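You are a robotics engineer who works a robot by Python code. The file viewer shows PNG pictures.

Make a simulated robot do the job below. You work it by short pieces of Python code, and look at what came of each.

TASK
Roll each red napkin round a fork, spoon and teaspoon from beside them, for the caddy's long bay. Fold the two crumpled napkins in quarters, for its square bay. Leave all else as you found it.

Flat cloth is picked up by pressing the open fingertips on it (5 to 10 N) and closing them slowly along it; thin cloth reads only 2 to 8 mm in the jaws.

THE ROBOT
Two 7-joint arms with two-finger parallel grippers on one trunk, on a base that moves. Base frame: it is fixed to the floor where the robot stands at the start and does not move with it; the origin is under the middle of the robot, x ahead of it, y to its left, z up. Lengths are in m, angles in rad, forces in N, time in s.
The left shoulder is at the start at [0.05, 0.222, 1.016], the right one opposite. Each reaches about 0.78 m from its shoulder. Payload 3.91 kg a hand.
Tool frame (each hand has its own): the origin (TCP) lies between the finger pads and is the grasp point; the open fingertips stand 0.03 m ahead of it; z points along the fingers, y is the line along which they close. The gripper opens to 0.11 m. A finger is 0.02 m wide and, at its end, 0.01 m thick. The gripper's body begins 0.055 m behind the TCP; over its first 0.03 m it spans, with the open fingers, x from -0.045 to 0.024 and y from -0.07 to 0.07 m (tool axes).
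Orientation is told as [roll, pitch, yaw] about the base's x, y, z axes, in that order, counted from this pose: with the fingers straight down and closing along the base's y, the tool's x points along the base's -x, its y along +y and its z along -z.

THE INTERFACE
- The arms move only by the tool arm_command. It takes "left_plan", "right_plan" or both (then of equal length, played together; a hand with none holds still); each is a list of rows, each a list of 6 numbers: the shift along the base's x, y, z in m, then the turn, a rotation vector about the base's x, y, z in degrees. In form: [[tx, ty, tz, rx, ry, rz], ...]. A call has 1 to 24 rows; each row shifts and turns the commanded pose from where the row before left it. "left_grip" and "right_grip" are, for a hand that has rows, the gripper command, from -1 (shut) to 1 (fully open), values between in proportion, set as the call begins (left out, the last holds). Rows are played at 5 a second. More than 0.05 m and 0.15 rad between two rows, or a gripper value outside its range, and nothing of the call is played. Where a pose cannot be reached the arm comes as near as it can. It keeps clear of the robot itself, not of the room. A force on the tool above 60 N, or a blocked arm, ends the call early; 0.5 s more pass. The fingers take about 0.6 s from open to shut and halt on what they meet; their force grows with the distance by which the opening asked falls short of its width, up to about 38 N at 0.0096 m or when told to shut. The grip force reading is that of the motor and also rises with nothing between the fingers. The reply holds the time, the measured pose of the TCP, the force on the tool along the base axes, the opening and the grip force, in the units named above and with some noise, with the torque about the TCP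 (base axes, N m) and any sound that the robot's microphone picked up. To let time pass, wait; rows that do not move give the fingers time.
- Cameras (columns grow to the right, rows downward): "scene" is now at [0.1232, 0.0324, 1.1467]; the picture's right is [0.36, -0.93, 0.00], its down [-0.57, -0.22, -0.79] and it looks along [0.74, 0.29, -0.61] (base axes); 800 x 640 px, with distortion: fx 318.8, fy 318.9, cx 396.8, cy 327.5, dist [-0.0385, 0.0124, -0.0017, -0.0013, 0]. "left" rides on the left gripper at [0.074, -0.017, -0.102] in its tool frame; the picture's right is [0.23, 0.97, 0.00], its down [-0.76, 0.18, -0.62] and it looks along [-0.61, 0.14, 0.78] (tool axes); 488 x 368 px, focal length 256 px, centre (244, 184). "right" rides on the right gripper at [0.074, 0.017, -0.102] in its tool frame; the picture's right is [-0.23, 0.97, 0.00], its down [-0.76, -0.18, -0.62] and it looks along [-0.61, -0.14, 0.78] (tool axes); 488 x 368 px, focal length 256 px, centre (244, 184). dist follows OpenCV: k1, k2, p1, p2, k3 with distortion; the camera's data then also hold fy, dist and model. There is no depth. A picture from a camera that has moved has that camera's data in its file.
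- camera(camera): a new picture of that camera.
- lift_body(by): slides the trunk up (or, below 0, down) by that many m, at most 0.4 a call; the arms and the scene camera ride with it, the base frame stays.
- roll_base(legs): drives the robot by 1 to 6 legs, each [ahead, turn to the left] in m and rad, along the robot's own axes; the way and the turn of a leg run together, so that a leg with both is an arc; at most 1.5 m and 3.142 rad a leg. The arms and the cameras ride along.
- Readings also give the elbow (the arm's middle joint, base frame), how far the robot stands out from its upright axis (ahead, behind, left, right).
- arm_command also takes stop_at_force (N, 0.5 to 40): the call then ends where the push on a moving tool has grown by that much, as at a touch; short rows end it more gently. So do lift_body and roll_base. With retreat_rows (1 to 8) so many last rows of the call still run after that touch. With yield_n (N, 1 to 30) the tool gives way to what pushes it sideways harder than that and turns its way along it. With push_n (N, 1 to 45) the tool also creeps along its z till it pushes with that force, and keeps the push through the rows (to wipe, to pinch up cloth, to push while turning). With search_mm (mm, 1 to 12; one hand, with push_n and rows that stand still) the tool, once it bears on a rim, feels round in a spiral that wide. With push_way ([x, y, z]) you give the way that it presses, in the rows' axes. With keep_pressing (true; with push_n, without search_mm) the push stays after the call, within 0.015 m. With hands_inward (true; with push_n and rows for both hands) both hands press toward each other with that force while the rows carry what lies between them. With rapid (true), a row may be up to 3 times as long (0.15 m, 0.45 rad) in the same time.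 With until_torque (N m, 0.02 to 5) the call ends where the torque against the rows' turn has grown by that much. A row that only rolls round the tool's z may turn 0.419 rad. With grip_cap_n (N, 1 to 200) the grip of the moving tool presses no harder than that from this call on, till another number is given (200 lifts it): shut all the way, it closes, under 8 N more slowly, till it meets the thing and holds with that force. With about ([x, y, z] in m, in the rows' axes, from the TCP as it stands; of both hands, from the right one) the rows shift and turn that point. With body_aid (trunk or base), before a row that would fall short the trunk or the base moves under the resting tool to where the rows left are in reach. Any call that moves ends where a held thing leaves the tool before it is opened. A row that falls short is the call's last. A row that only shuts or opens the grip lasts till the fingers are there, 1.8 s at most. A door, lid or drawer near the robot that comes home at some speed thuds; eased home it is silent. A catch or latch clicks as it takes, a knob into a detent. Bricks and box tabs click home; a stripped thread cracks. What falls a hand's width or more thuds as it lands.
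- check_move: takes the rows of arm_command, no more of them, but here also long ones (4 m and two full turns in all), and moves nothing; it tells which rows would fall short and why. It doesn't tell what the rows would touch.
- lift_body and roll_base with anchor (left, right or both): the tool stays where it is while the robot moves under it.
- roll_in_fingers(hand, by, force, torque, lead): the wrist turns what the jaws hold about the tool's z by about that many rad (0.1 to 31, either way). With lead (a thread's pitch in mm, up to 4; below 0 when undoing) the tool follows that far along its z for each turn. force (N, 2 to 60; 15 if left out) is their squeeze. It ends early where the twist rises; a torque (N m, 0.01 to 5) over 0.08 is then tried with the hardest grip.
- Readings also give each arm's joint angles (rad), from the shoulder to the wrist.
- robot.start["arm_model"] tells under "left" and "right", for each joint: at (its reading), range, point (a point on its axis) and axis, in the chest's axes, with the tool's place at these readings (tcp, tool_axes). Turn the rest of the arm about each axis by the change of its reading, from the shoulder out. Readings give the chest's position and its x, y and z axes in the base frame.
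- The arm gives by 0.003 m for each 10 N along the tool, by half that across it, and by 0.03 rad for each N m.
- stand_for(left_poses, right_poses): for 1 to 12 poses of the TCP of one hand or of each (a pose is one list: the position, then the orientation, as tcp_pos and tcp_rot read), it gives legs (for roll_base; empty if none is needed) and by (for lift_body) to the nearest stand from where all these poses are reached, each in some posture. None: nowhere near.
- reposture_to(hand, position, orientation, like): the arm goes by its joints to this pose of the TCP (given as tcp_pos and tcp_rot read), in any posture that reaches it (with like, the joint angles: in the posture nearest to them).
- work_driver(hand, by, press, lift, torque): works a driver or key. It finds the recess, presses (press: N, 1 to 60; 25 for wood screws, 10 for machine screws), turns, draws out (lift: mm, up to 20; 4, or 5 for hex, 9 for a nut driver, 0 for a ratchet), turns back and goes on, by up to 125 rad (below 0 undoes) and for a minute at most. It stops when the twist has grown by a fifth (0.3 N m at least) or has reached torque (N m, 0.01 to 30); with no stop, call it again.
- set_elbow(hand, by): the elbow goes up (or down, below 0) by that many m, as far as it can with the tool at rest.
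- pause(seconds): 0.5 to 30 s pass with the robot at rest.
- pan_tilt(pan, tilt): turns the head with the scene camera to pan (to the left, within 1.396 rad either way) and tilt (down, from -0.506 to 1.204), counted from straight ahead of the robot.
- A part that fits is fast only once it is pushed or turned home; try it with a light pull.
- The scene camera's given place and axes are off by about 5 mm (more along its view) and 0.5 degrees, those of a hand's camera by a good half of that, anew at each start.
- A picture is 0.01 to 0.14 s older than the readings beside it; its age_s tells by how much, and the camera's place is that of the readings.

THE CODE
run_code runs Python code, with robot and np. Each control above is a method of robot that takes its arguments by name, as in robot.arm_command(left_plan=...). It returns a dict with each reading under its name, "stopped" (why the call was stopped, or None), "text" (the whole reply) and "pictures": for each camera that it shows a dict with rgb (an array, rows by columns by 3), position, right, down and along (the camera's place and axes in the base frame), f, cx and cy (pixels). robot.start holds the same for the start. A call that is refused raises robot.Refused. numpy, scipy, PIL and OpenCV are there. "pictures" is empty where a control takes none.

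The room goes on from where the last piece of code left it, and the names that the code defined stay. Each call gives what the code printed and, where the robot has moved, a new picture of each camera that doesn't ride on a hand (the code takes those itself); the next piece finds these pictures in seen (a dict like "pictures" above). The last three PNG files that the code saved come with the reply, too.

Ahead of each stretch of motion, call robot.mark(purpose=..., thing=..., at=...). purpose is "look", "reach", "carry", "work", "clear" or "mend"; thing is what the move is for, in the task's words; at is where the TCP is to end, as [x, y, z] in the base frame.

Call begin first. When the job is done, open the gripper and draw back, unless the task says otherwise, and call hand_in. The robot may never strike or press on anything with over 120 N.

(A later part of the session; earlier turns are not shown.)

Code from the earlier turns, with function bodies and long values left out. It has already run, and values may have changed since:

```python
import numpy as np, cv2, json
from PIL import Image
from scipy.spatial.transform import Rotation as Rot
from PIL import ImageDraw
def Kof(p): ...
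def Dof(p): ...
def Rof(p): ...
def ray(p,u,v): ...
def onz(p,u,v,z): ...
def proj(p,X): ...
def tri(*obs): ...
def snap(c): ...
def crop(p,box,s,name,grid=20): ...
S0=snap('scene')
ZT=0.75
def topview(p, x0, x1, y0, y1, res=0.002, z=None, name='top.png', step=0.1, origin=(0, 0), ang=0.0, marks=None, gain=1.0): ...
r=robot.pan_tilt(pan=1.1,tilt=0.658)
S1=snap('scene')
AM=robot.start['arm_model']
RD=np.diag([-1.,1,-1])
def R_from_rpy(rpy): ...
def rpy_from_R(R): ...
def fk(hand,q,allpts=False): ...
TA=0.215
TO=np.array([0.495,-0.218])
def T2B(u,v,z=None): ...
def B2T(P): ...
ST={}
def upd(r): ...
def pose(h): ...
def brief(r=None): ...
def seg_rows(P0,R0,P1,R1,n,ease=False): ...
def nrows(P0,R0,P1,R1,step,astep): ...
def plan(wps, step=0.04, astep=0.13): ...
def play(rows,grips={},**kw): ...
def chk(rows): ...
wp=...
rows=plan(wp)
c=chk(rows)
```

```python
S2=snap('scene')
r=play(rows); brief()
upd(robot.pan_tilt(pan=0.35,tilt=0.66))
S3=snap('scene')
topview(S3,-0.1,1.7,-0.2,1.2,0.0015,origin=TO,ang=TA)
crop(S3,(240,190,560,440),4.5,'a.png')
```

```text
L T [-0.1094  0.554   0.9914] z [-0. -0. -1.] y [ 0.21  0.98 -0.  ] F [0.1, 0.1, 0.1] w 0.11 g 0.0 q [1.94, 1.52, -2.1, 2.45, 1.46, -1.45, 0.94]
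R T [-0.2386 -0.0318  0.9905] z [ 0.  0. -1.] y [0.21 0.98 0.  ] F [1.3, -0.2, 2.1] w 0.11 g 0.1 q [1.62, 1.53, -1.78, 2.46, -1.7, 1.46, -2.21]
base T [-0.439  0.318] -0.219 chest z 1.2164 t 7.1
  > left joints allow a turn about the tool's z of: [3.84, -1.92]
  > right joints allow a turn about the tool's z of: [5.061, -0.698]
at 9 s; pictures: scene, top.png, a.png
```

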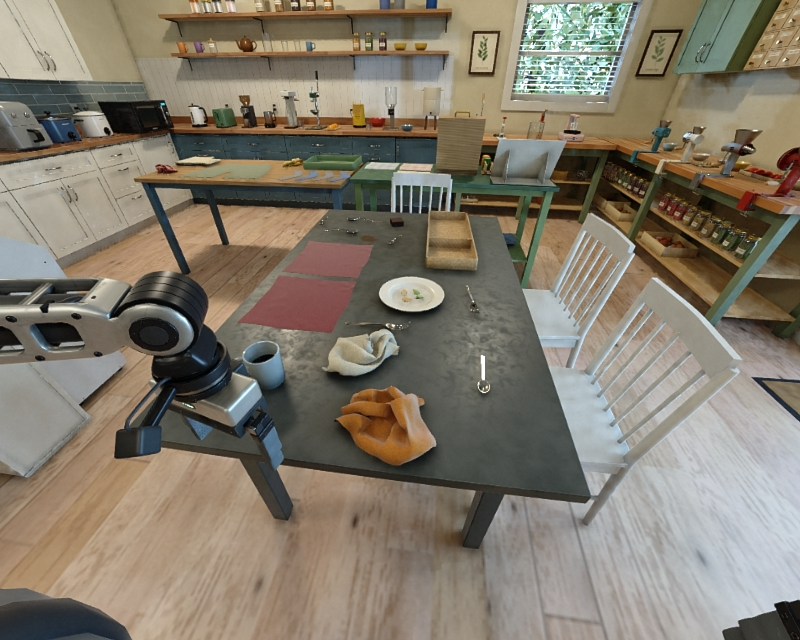

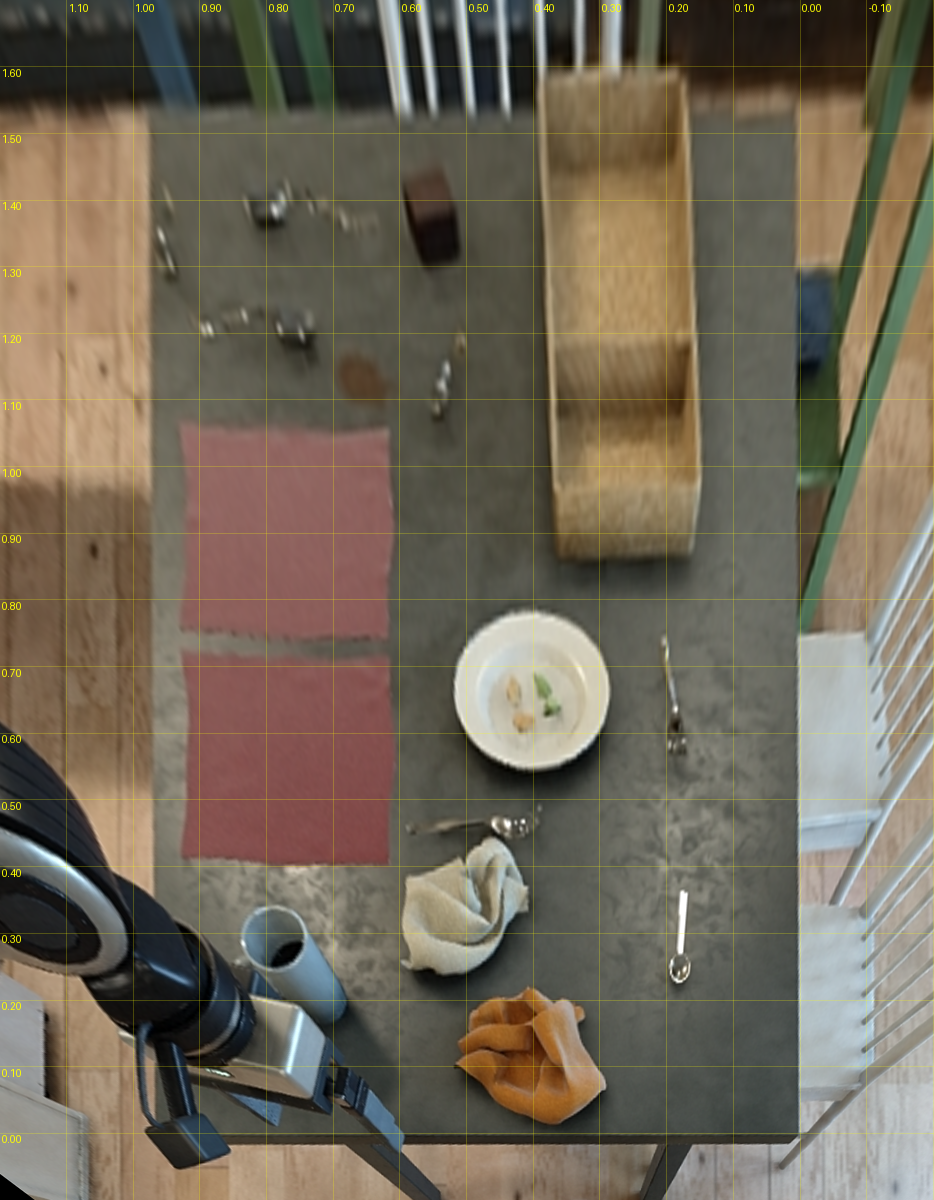

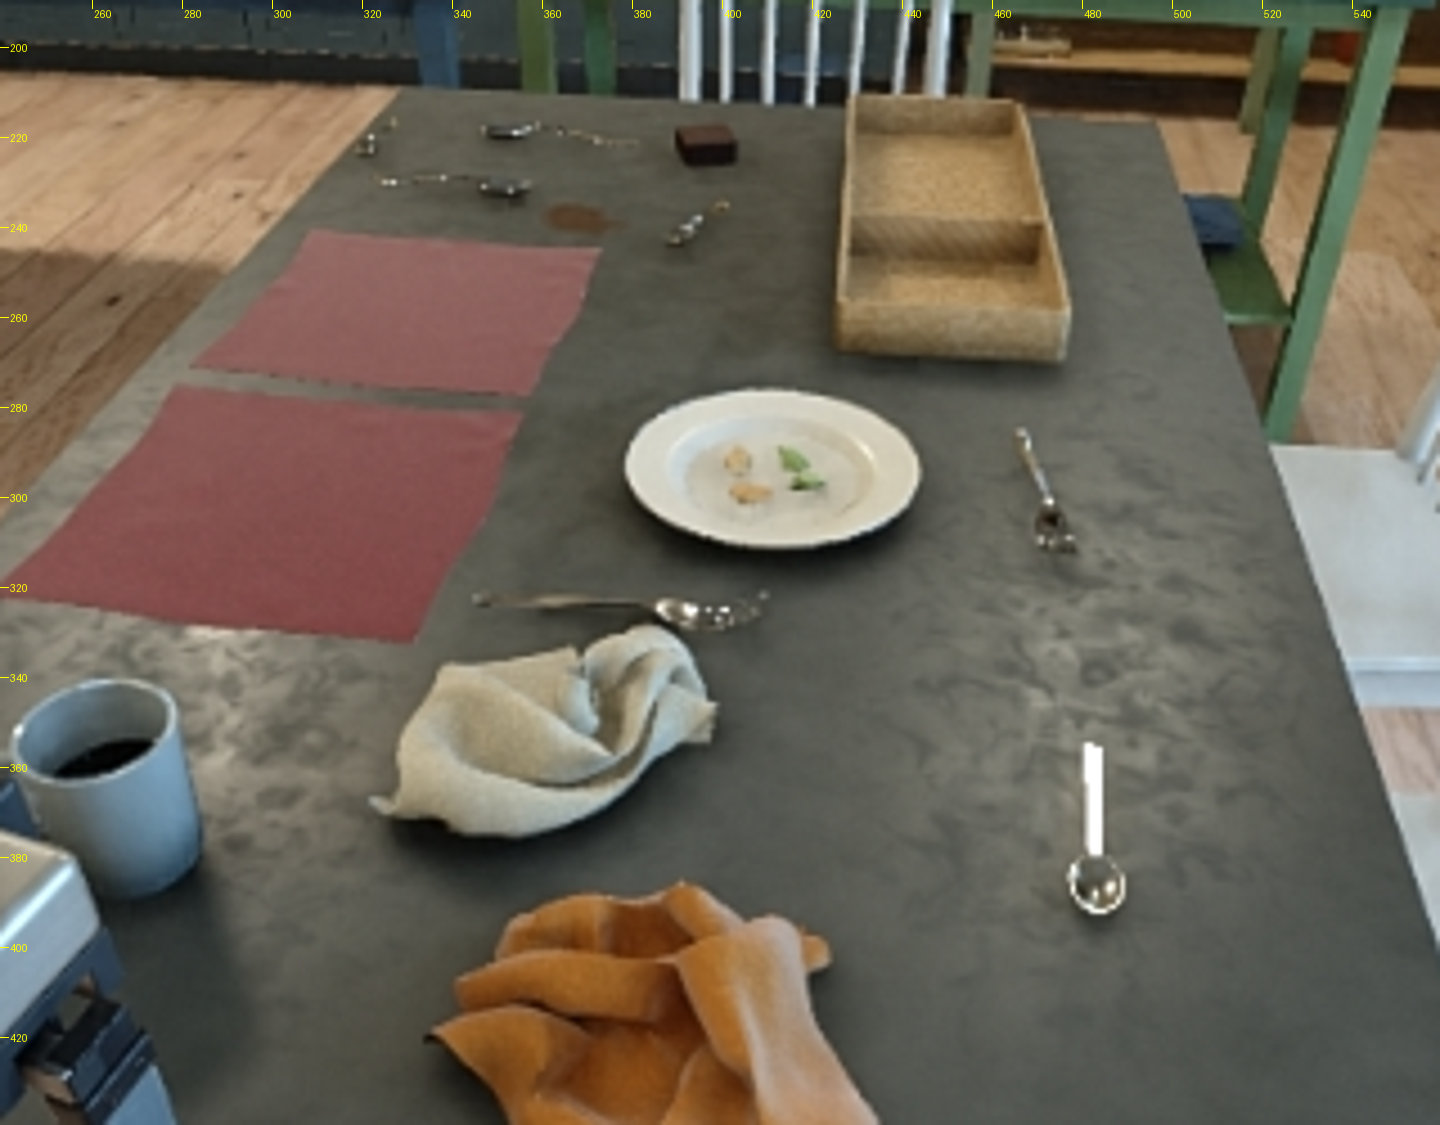

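```python
RT=Rot.from_euler('z',TA).as_matrix()
def ori(yaw,lean=0.0,side=0.0):
    # table-frame: hand heading yaw (camera sits behind), fingers leaning forward by lean, sideways by side (deg)
    return RT@Rot.from_euler('z',yaw,degrees=True).as_matrix()@Rot.from_euler('y',-lean,degrees=True).as_matrix()@Rot.from_euler('x',side,degrees=True).as_matrix()@RD
def after(legs):
    x,y,a=ST['robot x, y, heading']
    for d,t in legs:
        if abs(t)<1e-6: x+=d*np.cos(a); y+=d*np.sin(a)
        else: x+=d/t*(np.sin(a+t)-np.sin(a)); y+=-d/t*(np.cos(a+t)-np.cos(a))
        a+=t
    return B2T([x,y]).round(3),round(a-TA,3)
def sf(hand,*ps):
    r=robot.stand_for(**{hand+'_poses':[[float(x) for x in list(T2B(*p))+list(rpy_from_R(R))] for p,R in ps]})
    print(hand,[p for p,R in ps],r['text'][:300].replace('\n',' | '))
    if r.get('legs') is not None: print('    ->',after(r['legs']))
for h in ['left','right']:
    sf(h,((0.66,0.19,0.78),ori(0)))
    sf(h,((0.64,0.19,0.78),ori(0,45)))
    sf(h,((0.98,0.27,0.85),ori(-90,0)))
    sf(h,((0.46,0.5,0.78),ori(-90,0)))
    sf(h,((0.9,0.7,0.78),ori(-90,0)))
```

```text
left [(0.66, 0.19, 0.78)] legs: None | by: None
left [(0.64, 0.19, 0.78)] legs: [[0.225, 0.0], [0.0, -1.047]] | by: -0.3
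    -> (array([-0.219,  0.269]), -1.266)
left [(0.98, 0.27, 0.85)] legs: None | by: None
left [(0.46, 0.5, 0.78)] legs: [[0.225, 0.0], [0.0, -0.524]] | by: -0.2
    -> (array([-0.219,  0.269]), -0.743)
left [(0.9, 0.7, 0.78)] legs: [[0.0, 0.915], [1.2301, 0.0], [0.0, -1.962]] | by: -0.2
    -> (array([0.505, 1.107]), -1.266)
right [(0.66, 0.19, 0.78)] legs: None | by: None
right [(0.64, 0.19, 0.78)] legs: [[0.225, 0.0], [0.0, 1.571]] | by: -0.3
    -> (array([-0.219,  0.269]), 1.352)
right [(0.98, 0.27, 0.85)] legs: None | by: None
right [(0.46, 0.5, 0.78)] legs: [[0.0, 0.321], [0.2372, 0.0], [0.0, 1.25]] | by: -0.2
    -> (array([-0.203,  0.342]), 1.352)
right [(0.9, 0.7, 0.78)] legs: [[0.0, 0.904], [1.3353, 0.0], [0.0, -0.904]] | by: -0.1
    -> (array([0.595, 1.163]), -0.219)
at 9 s; pictures: scene
```

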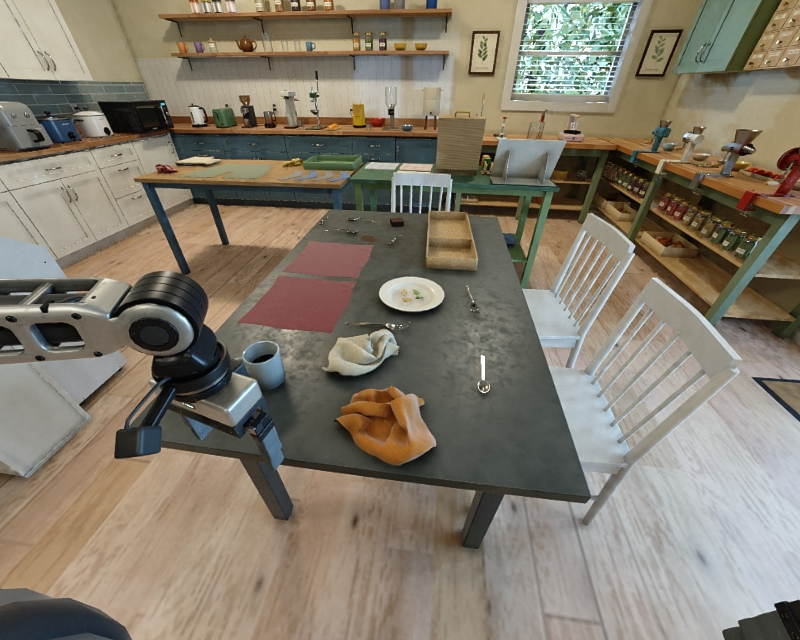

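```python
def avg(c,n=8):
    ps=[snap(c) for _ in range(n)]
    p=dict(ps[-1]); p['rgb']=np.clip(np.mean([q['rgb'].astype(float) for q in ps],0)+.5,0,255).astype(np.uint8); return p
S3=avg('scene',10)
def enh(p,g=1.6,off=0):
    q=dict(p); q['rgb']=np.clip((p['rgb'].astype(float)-off)*g,0,255).astype(np.uint8); return q
crop(enh(S3,2,30),(310,205,420,255),14,'a.png',10)
crop(enh(S3,2,30),(335,275,495,400),9,'b.png',10)
crop(enh(S2,2,30),(540,220,790,440),6,'c.png',10)
print(ST['time_s'])
```

```text
8.6
at 9 s; pictures: a.png, b.png, c.png
```

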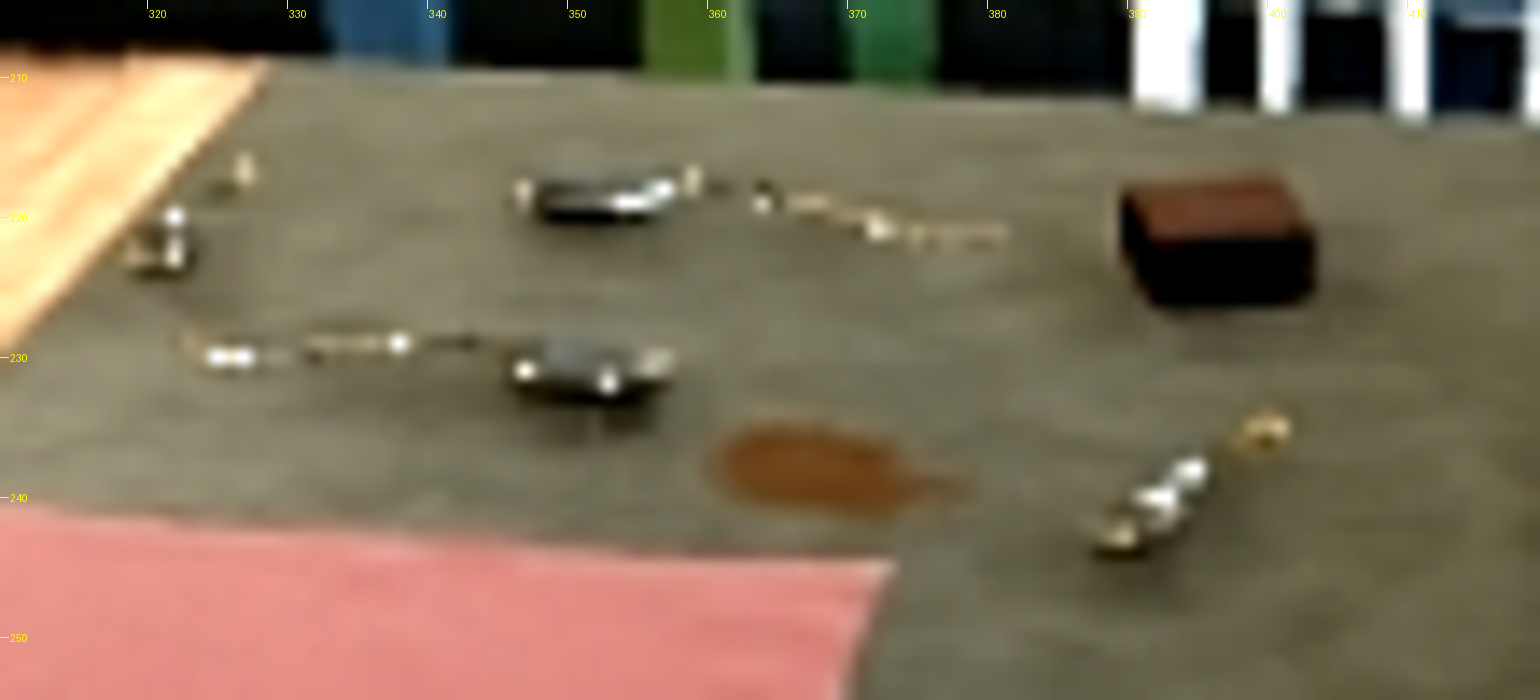

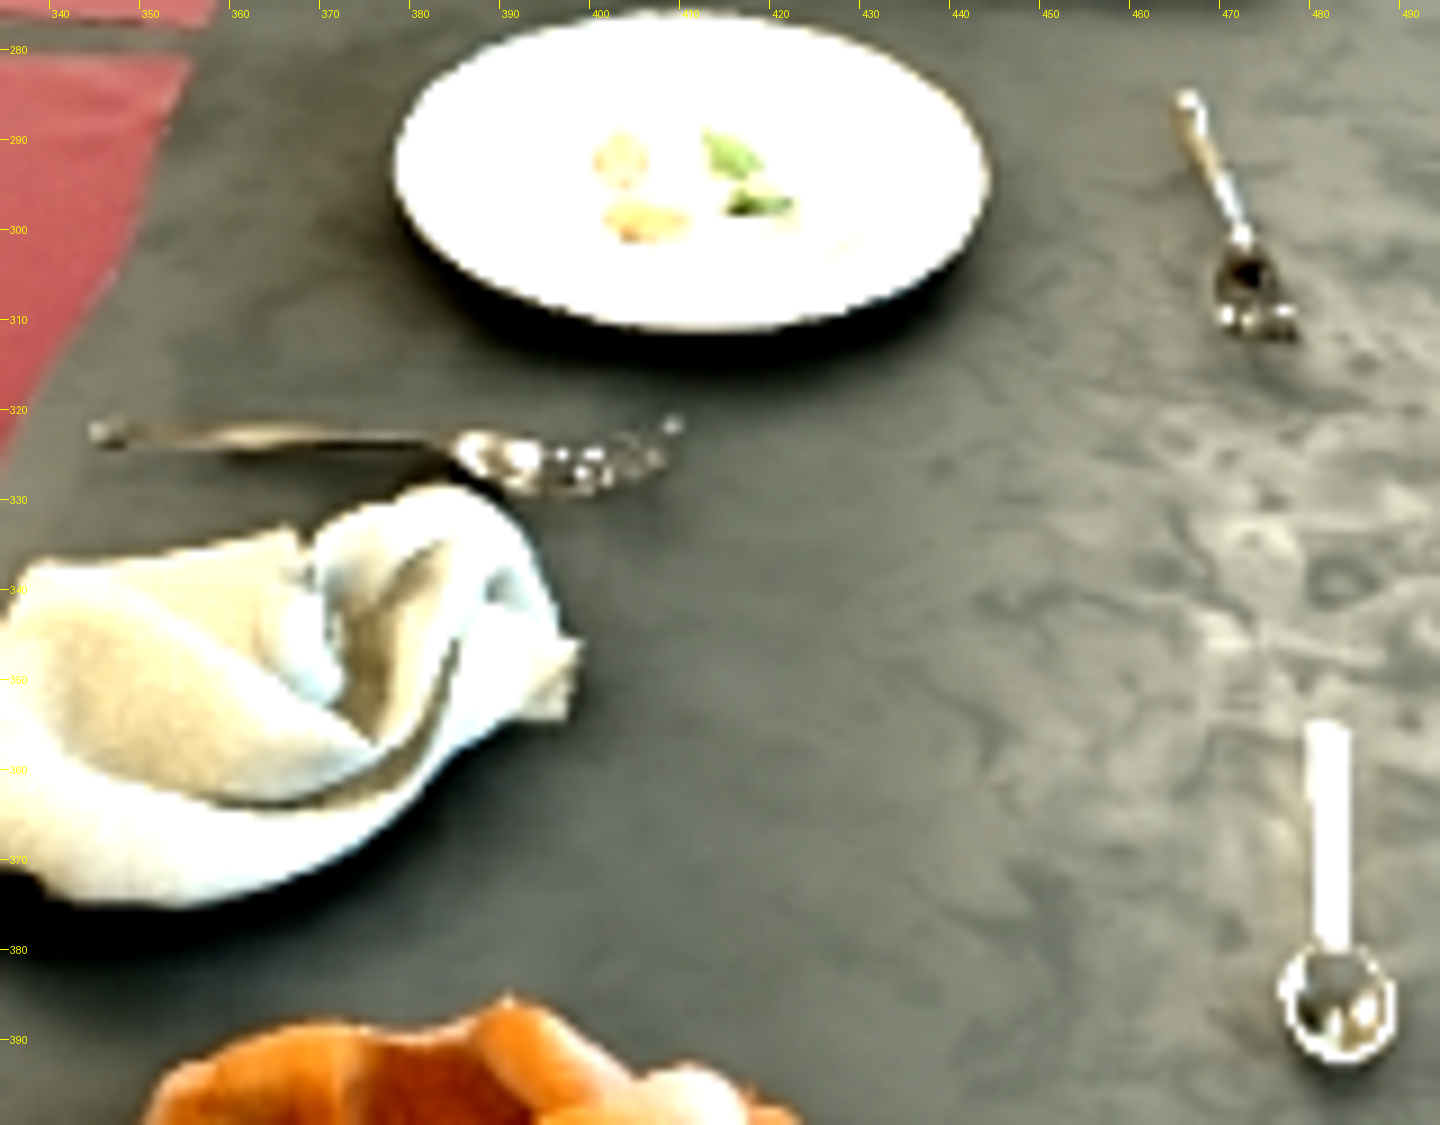

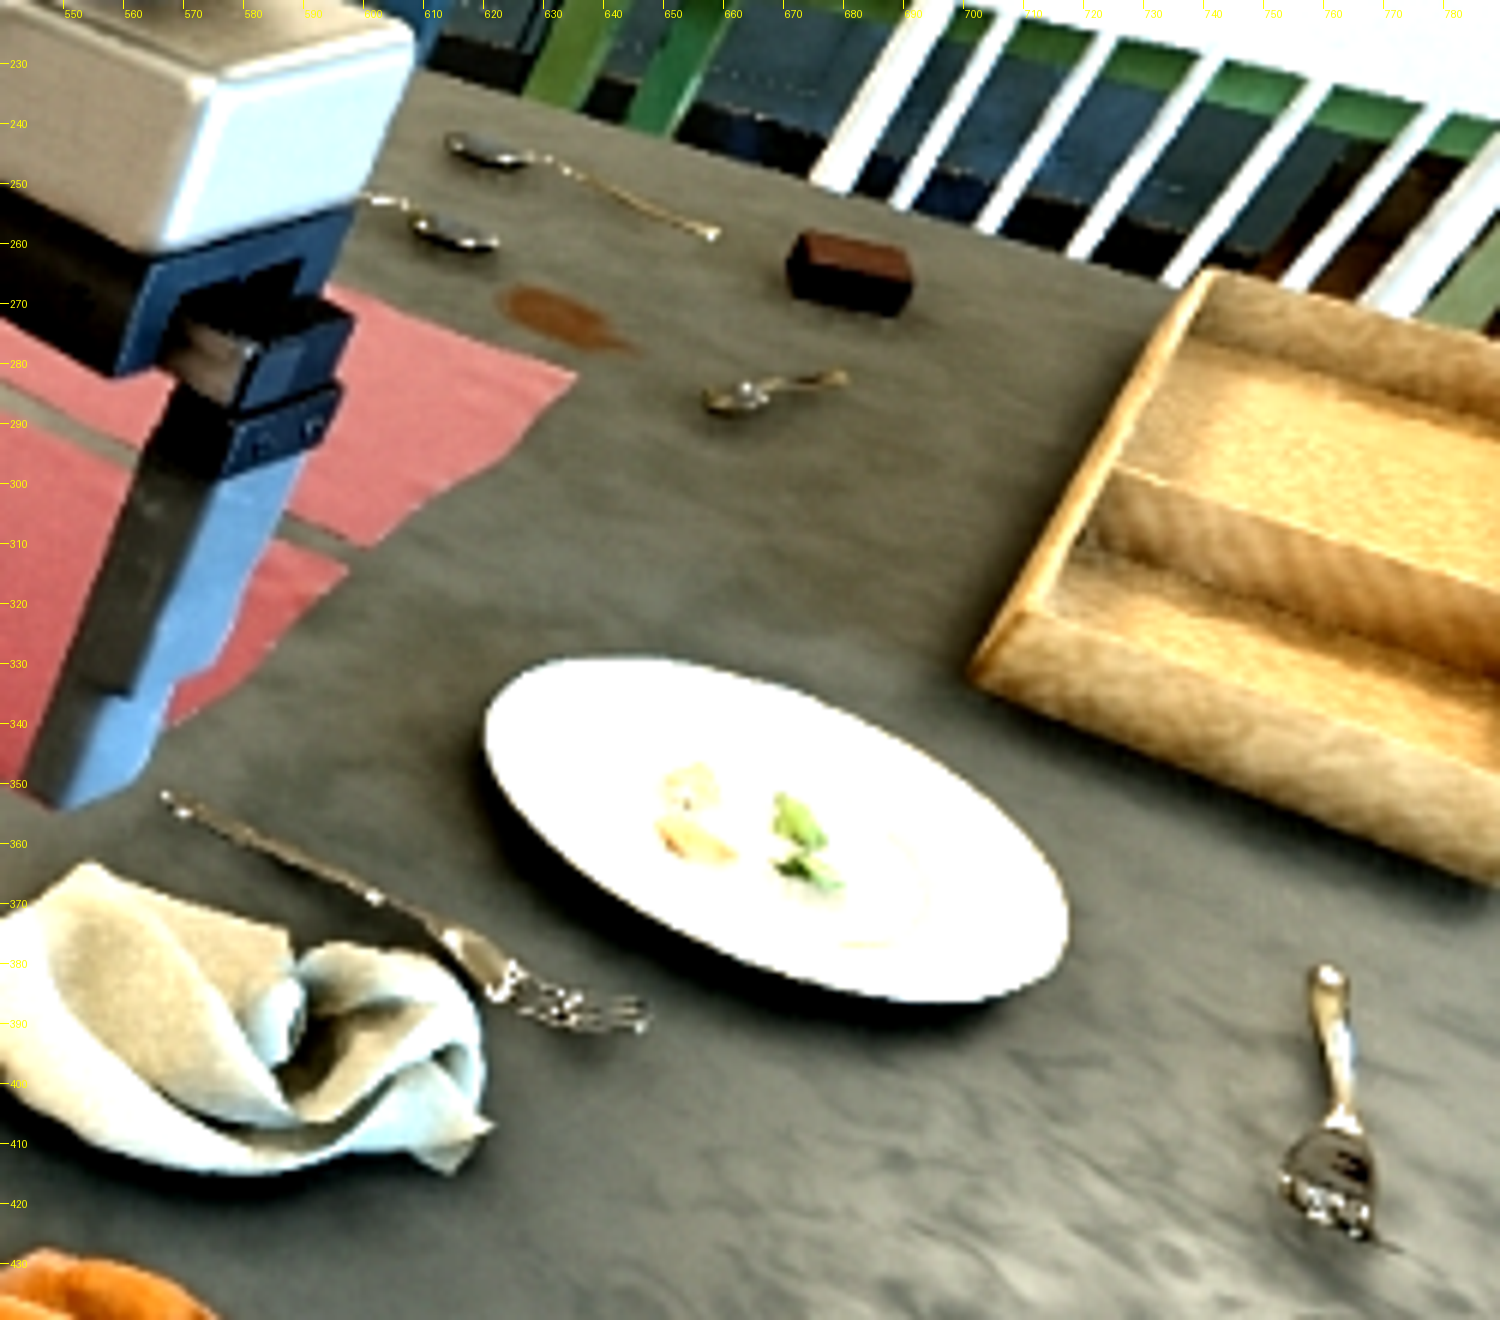

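```python
robot.mark(purpose='look',thing='room between base and table legs, on the way to the fork',at=ST['right_tcp_pos'])
upd(robot.pan_tilt(pan=-0.3,tilt=1.2))
S4=snap('scene'); print({k:v for k,v in S4.items() if k!='rgb'}); print(ST['stands out'])
print('leg',B2T(onz(S3,477,548,0)),B2T(onz(S3,463,546,0)),B2T(onz(S3,287,520,0)))
topview(S4,-0.5,0.8,-0.7,0.7,0.0015,z=0.25,name='top.png')
```

```text
{'position': array([ 0.0946, -0.0169,  1.3066]), 'right': array([-0.2953, -0.9554,  0.    ]), 'down': array([-0.8909,  0.2753, -0.3612]), 'along': array([ 0.3451, -0.1066, -0.9325]), 'f': 318.8, 'cx': 396.8, 'cy': 327.5, 'fy': 318.9, 'dist': array([-0.0385,  0.0124, -0.0017, -0.0013,  0.    ]), 'model': 'radial', 'age_s': 0.098}
[0.32, 0.29, 0.58, 0.58]
leg [0.1376205  0.08372208 0.        ] [0.13774818 0.13488591 0.        ] [0.13535326 0.81541351 0.        ]
at 10 s; pictures: scene, top.png
```

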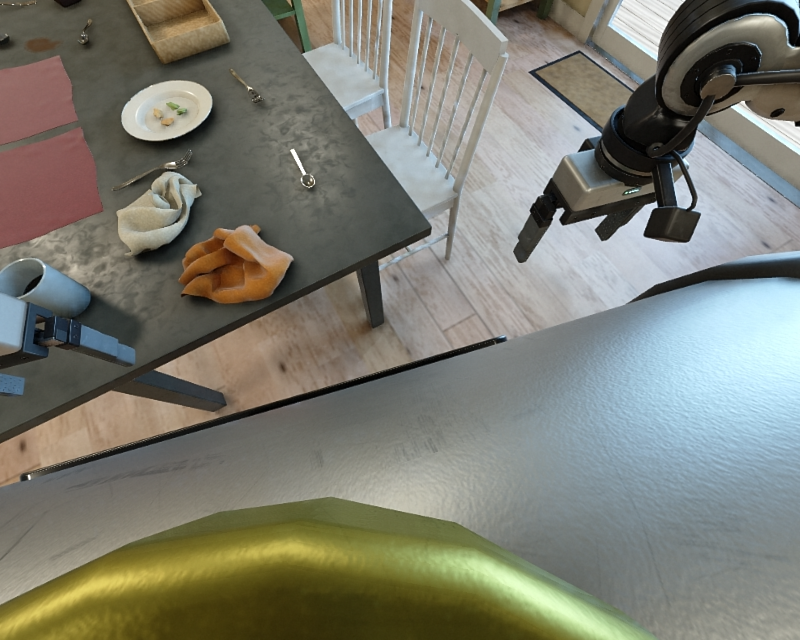

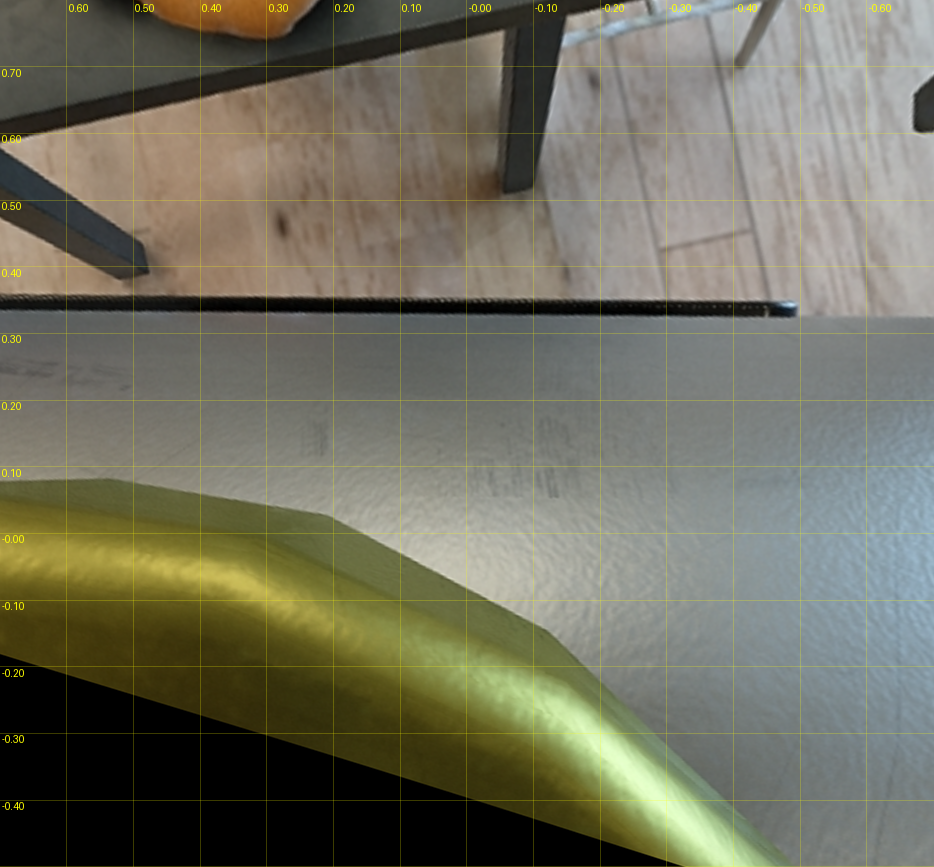

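```python
def sf2(lp,rp):
    a={}
    if lp: a['left_poses']=[[float(x) for x in list(T2B(*p))+list(rpy_from_R(R))] for p,R in lp]
    if rp: a['right_poses']=[[float(x) for x in list(T2B(*p))+list(rpy_from_R(R))] for p,R in rp]
    r=robot.stand_for(**a)
    return (after(r['legs']),r['by']) if r.get('legs') is not None else None
import time
t=time.time()
for v in [0.55,0.5,0.45,0.4,0.35,0.3]:
    print('one',v,sf2(None,[((0.85,v,0.78),ori(-90))]),'two',sf2([((0.95,v,0.78),ori(-90))],[((0.65,v,0.78),ori(-90))]))
for ln in [15,25,35]:
    print('fork',ln,sf2(None,[((0.65,0.195,0.78),ori(0,ln))]))
for ln in [20,35,50]:
    print('caddy',ln,sf2(None,[((1.25,0.25,0.80),ori(-90,ln))]),sf2([((1.25,0.25,0.80),ori(-90,ln))],None))
print(time.time()-t)
```

```text
one 0.55 ((array([0.668, 1.147]), -0.219), -0.1) two None
one 0.5 ((array([0.668, 1.147]), -0.219), -0.2) two None
one 0.45 ((array([0.741, 1.131]), 0.043), -0.2) two None
one 0.4 ((array([0.741, 1.131]), 0.043), -0.2) two None
one 0.35 None two None
one 0.3 None two None
fork 15 None
fork 25 None
fork 35 ((array([-0.219,  0.269]), 1.352), -0.3)
caddy 20 None None
caddy 35 None None
caddy 50 None None
2.6091365814208984
at 10 s; pictures: scene
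```

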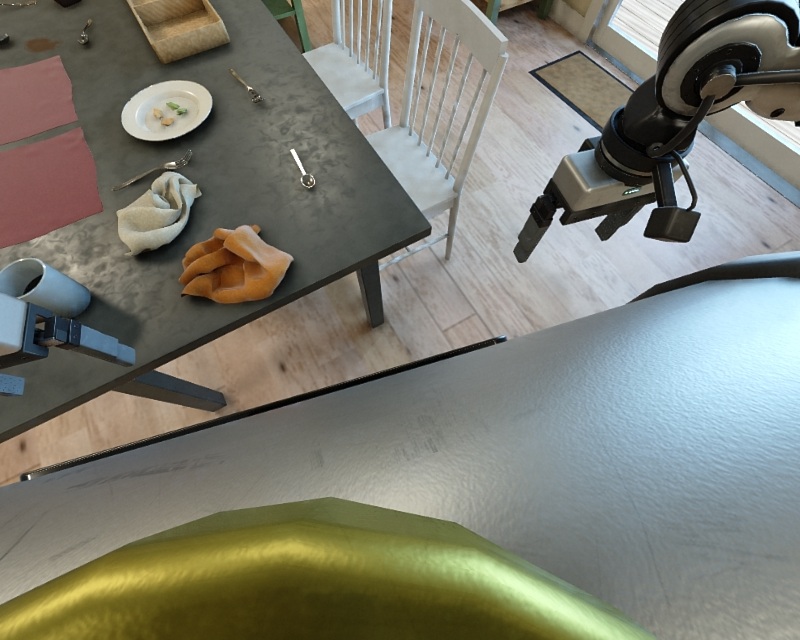

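```python
from scipy.optimize import least_squares
def chest_of(u,v,head,z):
    return np.array(list(T2B(u,v))+[z]),Rot.from_euler('z',head+TA).as_matrix()
def chest_now():
    return np.array(ST['chest position'],float),np.array(ST['chest axes'],float).T
def ik(hand,P,R,chest=None,q0=None,w=0.003):
    c,Rc=chest or chest_now(); Pl=Rc.T@(P-c); Rl=Rc.T@R
    q0=np.array(ST[hand+'_joint angles'] if q0 is None else q0,float); lim=np.array(AM[hand]['range']); lo,hi=lim[:,0]+.03,lim[:,1]-.03
    def f(q):
        p,r=fk(hand,q); return np.r_[p-Pl,0.2*Rot.from_matrix(r@Rl.T).as_rotvec(),w*(q-q0)]
    s=least_squares(f,np.clip(q0,lo+1e-4,hi-1e-4),bounds=(lo,hi),max_nfev=40)
    return s.x,float(np.linalg.norm(s.fun[:6]))
def wristdist(hand,P,R,chest=None):
    c,Rc=chest or chest_now(); sh=c+Rc@np.array([0.05,0.222 if hand=='left' else -0.222,0]); return float(np.linalg.norm(P-0.19*R[:,2]-sh))
FL=np.diag([-1.,-1,1])   # half turn about the tool's z
print(ST['chest axes'],ST['robot x, y, heading'])
crop(enh(S4,1.6,20),(215,55,285,115),14,'a.png',10)
ch=chest_of(-0.202,0.343,1.352,0.976)
for ln in [30,35,40]:
    R=ori(0,ln)@FL; P=T2B(0.65,0.195,0.755)-0.03*R[:,2]
    print(ln,wristdist('right',P,R,ch),ik('right',P,R,ch,q0=[1.6,1.4,-1.6,0.6,-1.5,0.8,0]))
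```

```text
[[1.0, 0.0, 0.0], [0.0, 1.0, 0.0], [0.0, 0.0, 1.0]] [-0.0016, -0.0009, -0.004]
30 0.5363445804988473 (array([ 1.46992009,  2.10168255, -1.70720711,  0.9735193 , -1.53208838,
        0.90584919,  0.26104057]), 8.900910947872885e-05)
35 0.5215439463707616 (array([ 1.46501733,  2.16241678, -1.73814821,  1.08995896, -1.60458602,
        0.78901392,  0.35915289]), 0.00011102616646374351)
40 0.5080907951323255 (array([ 1.48456164,  2.21411726, -1.7710762 ,  1.18538812, -1.72158099,
        0.6893821 ,  0.469926  ]), 0.00014148019858074588)
at 10 s; pictures: a.png
```

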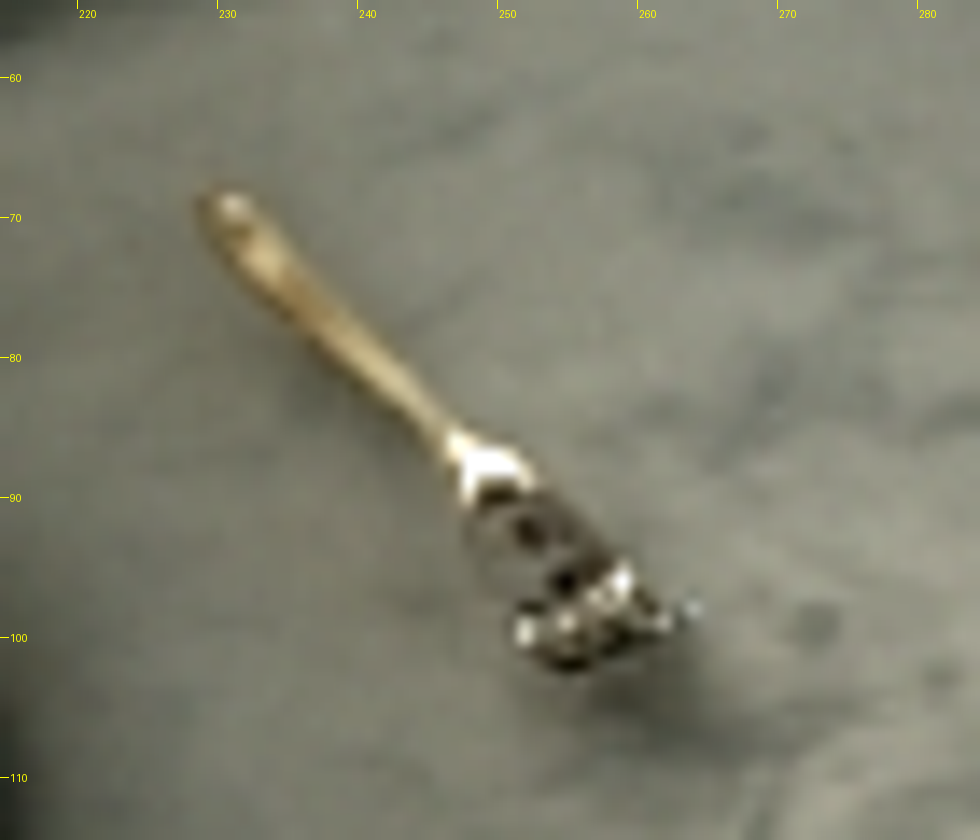

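```python
for nm,o,z in [('end',[(S4,229.5,67.5),(S3,465.5,284.5),(S0,481,232)],0.756),('neck',[(S4,246,86),(S3,472.5,301),(S0,489,244)],0.765)]:
    X,e=tri(*o); print(nm,B2T(X).round(3),e,[B2T(onz(*k,z)).round(3) for k in o])
robot.mark(purpose='reach',thing='fork',at=[float(x) for x in T2B(0.63,0.195,0.78)])
r=upd(robot.roll_base(legs=[[0.145,0.0],[0.12,1.571]])); brief(); print(ST['stands out'],ST['chest axes'])
```

```text
end [0.747 0.205 0.753] [0.0056, 0.0036, 0.0026] [array([0.743, 0.2  , 0.756]), array([0.736, 0.209, 0.756]), array([0.739, 0.209, 0.756])]
neck [0.61  0.192 0.77 ] [0.0041, 0.0029, 0.0023] [array([0.626, 0.189, 0.765]), array([0.613, 0.191, 0.765]), array([0.621, 0.193, 0.765])]
STOPPED: stopped in leg 2: the robot was blocked (the scanner: something stands in the base's way); the commanded pose is now the measured one
L T [-0.1636  0.6941  0.9912] z [-0. -0. -1.] y [-0.53  0.85 -0.  ] F [0.0, -0.1, 0.0] w 0.11 g 0.0 q [1.93, 1.51, -2.1, 2.45, 1.46, -1.44, 0.94]
R T [0.1495 0.1829 0.9906] z [ 0.  0. -1.] y [-0.52  0.85  0.  ] F [1.3, -1.0, 1.8] w 0.11 g 0.0 q [1.62, 1.52, -1.78, 2.45, -1.7, 1.46, -2.2]
base T [-0.236  0.294] 0.549 chest z 1.2163 t 17.6
  > stops so far: 1
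  > stopped in leg 2: the robot was blocked (the scanner: something stands in the base's way); the commanded pose is now the measured one
[0.32, 0.29, 0.58, 0.58] [[0.7201, 0.6938, 0.0], [-0.6938, 0.7201, 0.0], [0.0, 0.0, 1.0]]
at 18 s; pictures: scene
```

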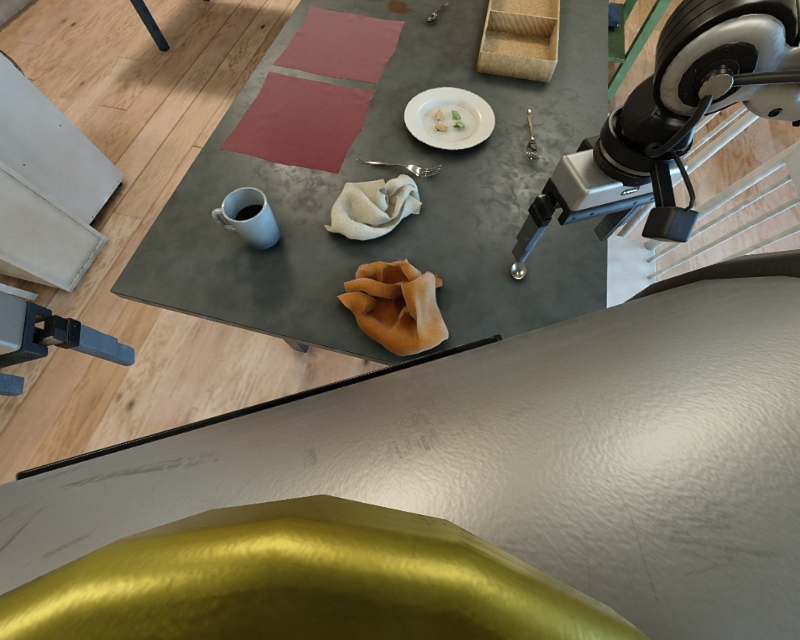

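```python
S5=snap('scene')
print(sf2(None,[((0.63,0.195,0.78),ori(0,38)@FL)]))
r=upd(robot.roll_base(legs=[[0.0,0.85]])); brief()
```

```text
((array([-0.183,  0.063]), 1.597), -0.3)
STOPPED: stopped in leg 1: the robot was blocked (the scanner: something stands in the base's way); the commanded pose is now the measured one
L T [-0.1738  0.6958  0.9912] z [-0. -0. -1.] y [-0.55  0.84 -0.  ] F [0.1, -0.1, 0.1] w 0.11 g 0.0 q [1.93, 1.51, -2.1, 2.45, 1.46, -1.44, 0.94]
R T [0.1523 0.1929 0.9906] z [ 0.  0. -1.] y [-0.55  0.84  0.  ] F [1.1, -0.8, 1.8] w 0.11 g 0.1 q [1.62, 1.52, -1.78, 2.45, -1.7, 1.46, -2.2]
base T [-0.237  0.294] 0.575 chest z 1.2163 t 20.0
  > stops so far: 2
  > stopped in leg 1: the robot was blocked (the scanner: something stands in the base's way); the commanded pose is now the measured one
at 20 s; pictures: scene
```

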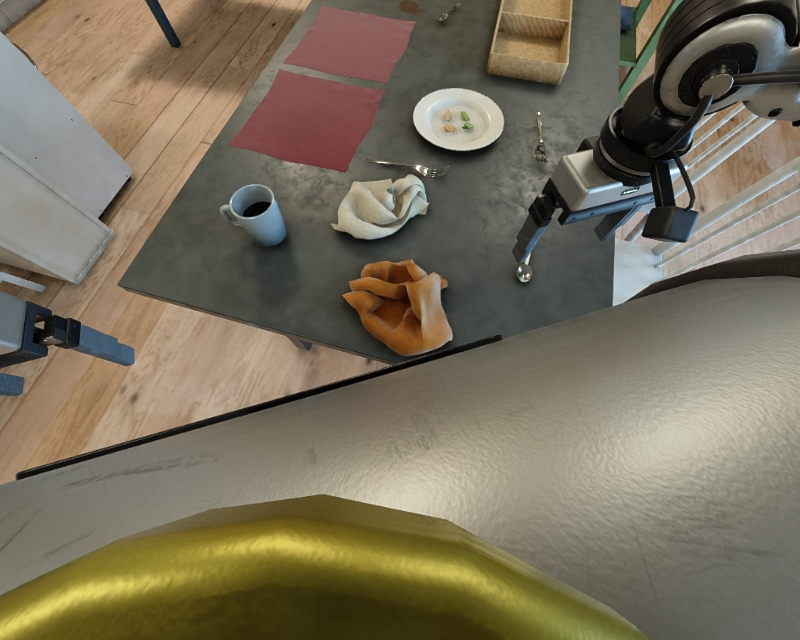

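```python
def O(yaw,ldir=0.0,lean=0.0):
    # table frame: hand yaw (camera sits behind that heading); fingers tilted by lean toward direction ldir (deg)
    a=np.radians(ldir); ax=np.array([np.sin(a),-np.cos(a),0.])
    return RT@Rot.from_rotvec(ax*np.radians(lean)).as_matrix()@Rot.from_euler('z',yaw,degrees=True).as_matrix()@RD
def tipP(u,v,z,R): return T2B(u,v,z)-0.03*R[:,2]
def G(w): return float(np.clip(-1+2*w/0.11,-1,1))
def curve(fs,step=0.04,astep=0.135,n=None,ease=True):
    # fs: hand -> f(s) giving (P,R) for s in 0..1; rows of even size, eased at both ends
    S=np.linspace(0,1,241); ev={h:[f(s) for s in S] for h,f in fs.items()}
    cost=np.zeros(len(S)-1)
    for h in fs:
        e=ev[h]
        dp=np.array([np.linalg.norm(e[i+1][0]-e[i][0]) for i in range(len(S)-1)])/step
        da=np.array([np.linalg.norm(Rot.from_matrix(e[i+1][1]@e[i][1].T).as_rotvec()) for i in range(len(S)-1)])/astep
        cost=np.maximum(cost,np.maximum(dp,da))
    C=np.r_[0,np.cumsum(cost+1e-7)]
    n=n or max(1,int(np.ceil(C[-1]+(1 if ease and C[-1]>2 else 0))))
    wts=np.ones(n)
    if ease and n>3: wts[0]=wts[-1]=0.5
    ss=np.interp(np.r_[0,np.cumsum(wts)]/wts.sum()*C[-1],C,S); rows={}
    for h,f in fs.items():
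        P0,R0=pose(h); rows[h]=[]
        for s in ss[1:]:
            P1,R1=f(s); rows[h].append(list(P1-P0)+list(np.degrees(Rot.from_matrix(R1@R0.T).as_rotvec()))); P0,R0=P1,R1
    return rows
def chkall(rows):
    # merge rows so that the whole way fits one check
    out={}
    for h,rr in rows.items():
        k=int(np.ceil(len(rr)/24)); o=[]
        for i in range(0,len(rr),k):
            R=Rot.identity(); t=np.zeros(3)
            for x in rr[i:i+k]: t=t+np.array(x[:3]); R=Rot.from_rotvec(np.radians(x[3:]))*R
            o.append([float(a) for a in list(t)+list(np.degrees(R.as_rotvec()))])
        out[h+'_plan']=o
    return robot.check_move(**out)['text']
robot.mark(purpose='reach',thing='fork',at=[float(x) for x in T2B(0.617,0.195,0.78)])
upd(robot.lift_body(by=-0.25,anchor='both')); brief()
P0,R0=pose('right'); y0=np.degrees(ST['right_tcp_rot'][2]-TA)
FY=6.0
Rg=O(-180+FY,FY,45); Ppre=tipP(0.615,0.193,0.815,Rg)
def f(s):
    P=P0+(Ppre-P0)*s; P[2]=P0[2]+(Ppre[2]-P0[2])*s**1.6
    return P,O(y0+(-180+FY-y0)*s,FY,45*s)
rows=curve({'right':f},astep=0.145); print(len(rows['right']),chkall(rows))
rows2={'right':rows['right']+[list(tipP(0.638,0.195,0.757,Rg)-Ppre)+[0,0,0]]}; print(chkall(rows2))
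```

```text
L T [-0.1736  0.6961  0.9921] z [-0. -0. -1.] y [-0.55  0.84 -0.  ] F [-0.8, 0.2, -0.8] w 0.11 g 0.1 q [2.49, 1.29, -1.75, 2.13, 2.21, -2.01, 0.97]
R T [0.1521 0.1929 0.9914] z [ 0.  0. -1.] y [-0.55  0.84  0.  ] F [2.0, -0.2, 1.3] w 0.11 g 0.0 q [2.5, 1.29, -1.74, 2.14, -0.93, 2.01, -2.16]
base T [-0.237  0.294] 0.575 chest z 0.9683 t 24.2
  > stops so far: 2
27 every row is in reach
every row is in reach
at 24 s; pictures: scene
```

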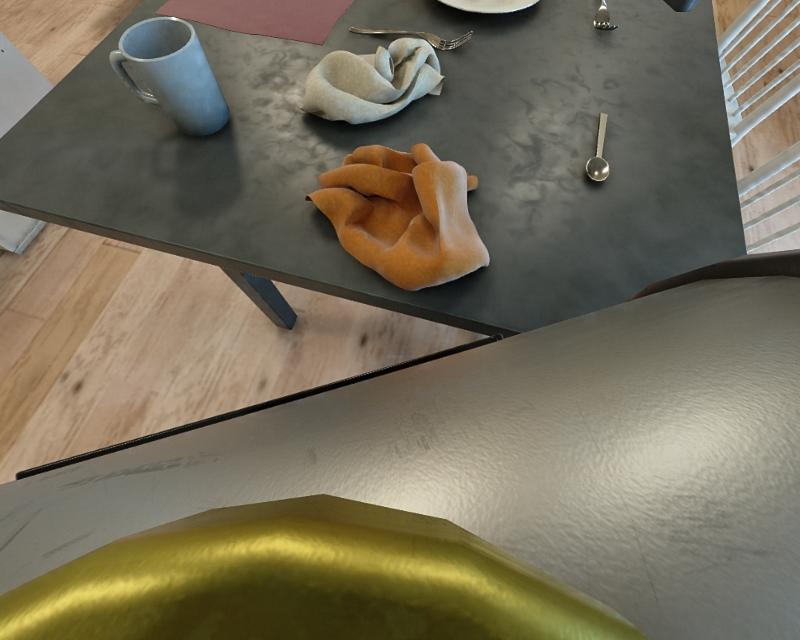

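```python
S6=snap('scene')
r=play(rows,{'right':G(0.05)}); brief(); print(ST['right_elbow'])
R1=avg('right',3)
def show(p,name,s=2.5,pts=None,rot=False,g=1.0):
    im=Image.fromarray(np.clip(p['rgb']*float(g),0,255).astype(np.uint8)); im=im.resize((int(im.width*s),int(im.height*s)),Image.BICUBIC); d=ImageDraw.Draw(im)
    for u in range(0,p['rgb'].shape[1],40): d.line([((u+.5)*s,0),((u+.5)*s,8)],fill=(255,255,0)); d.text(((u+.5)*s+2,8),str(u),fill=(255,255,0))
    for v in range(40,p['rgb'].shape[0],40): d.line([(0,(v+.5)*s),(8,(v+.5)*s)],fill=(255,255,0)); d.text((10,(v+.5)*s-5),str(v),fill=(255,255,0))
    for q in (pts if pts is not None else []):
        u,v=(proj(p,T2B(*q))[0]+.5)*s; d.ellipse([u-4,v-4,u+4,v+4],outline=(0,255,255))
    im.save(name)
show(R1,'a.png',pts=[(0.74,0.206,0.755),(0.62,0.191,0.765),(0.638,0.195,0.757)])
def tv(p,u0,u1,v0,v1,res=0.0005,z=None,name='top.png',step=0.02,marks=None,gain=1.0):
    return topview(p,u0,u1,v0,v1,res,z=z,name=name,step=step,origin=TO,ang=TA,marks=marks,gain=gain)
tv(R1,0.5,0.8,0.08,0.32,0.0004,z=0.76)
```

```text
L T [-0.1736  0.6961  0.9913] z [-0. -0. -1.] y [-0.55  0.84 -0.  ] F [0.1, 0.2, -1.0] w 0.11 g 0.1 q [2.5, 1.28, -1.74, 2.13, 2.21, -2.01, 0.98]
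R T [0.5928 0.1899 0.8355] z [ 0.7   0.08 -0.71] y [ 0.11 -0.99 -0.  ] F [-1.5, -0.1, 1.0] w 0.0497 g 0.0 q [1.78, 0.97, -1.95, 0.99, -1.81, 0.78, 0.66]
base T [-0.237  0.294] 0.575 chest z 0.9667 t 30.5
  > right joints allow a turn about the tool's z of: [2.269, -3.665]
  > stops so far: 2
[0.688, -0.136, 0.997]
at 31 s; pictures: scene, a.png, top.png
```

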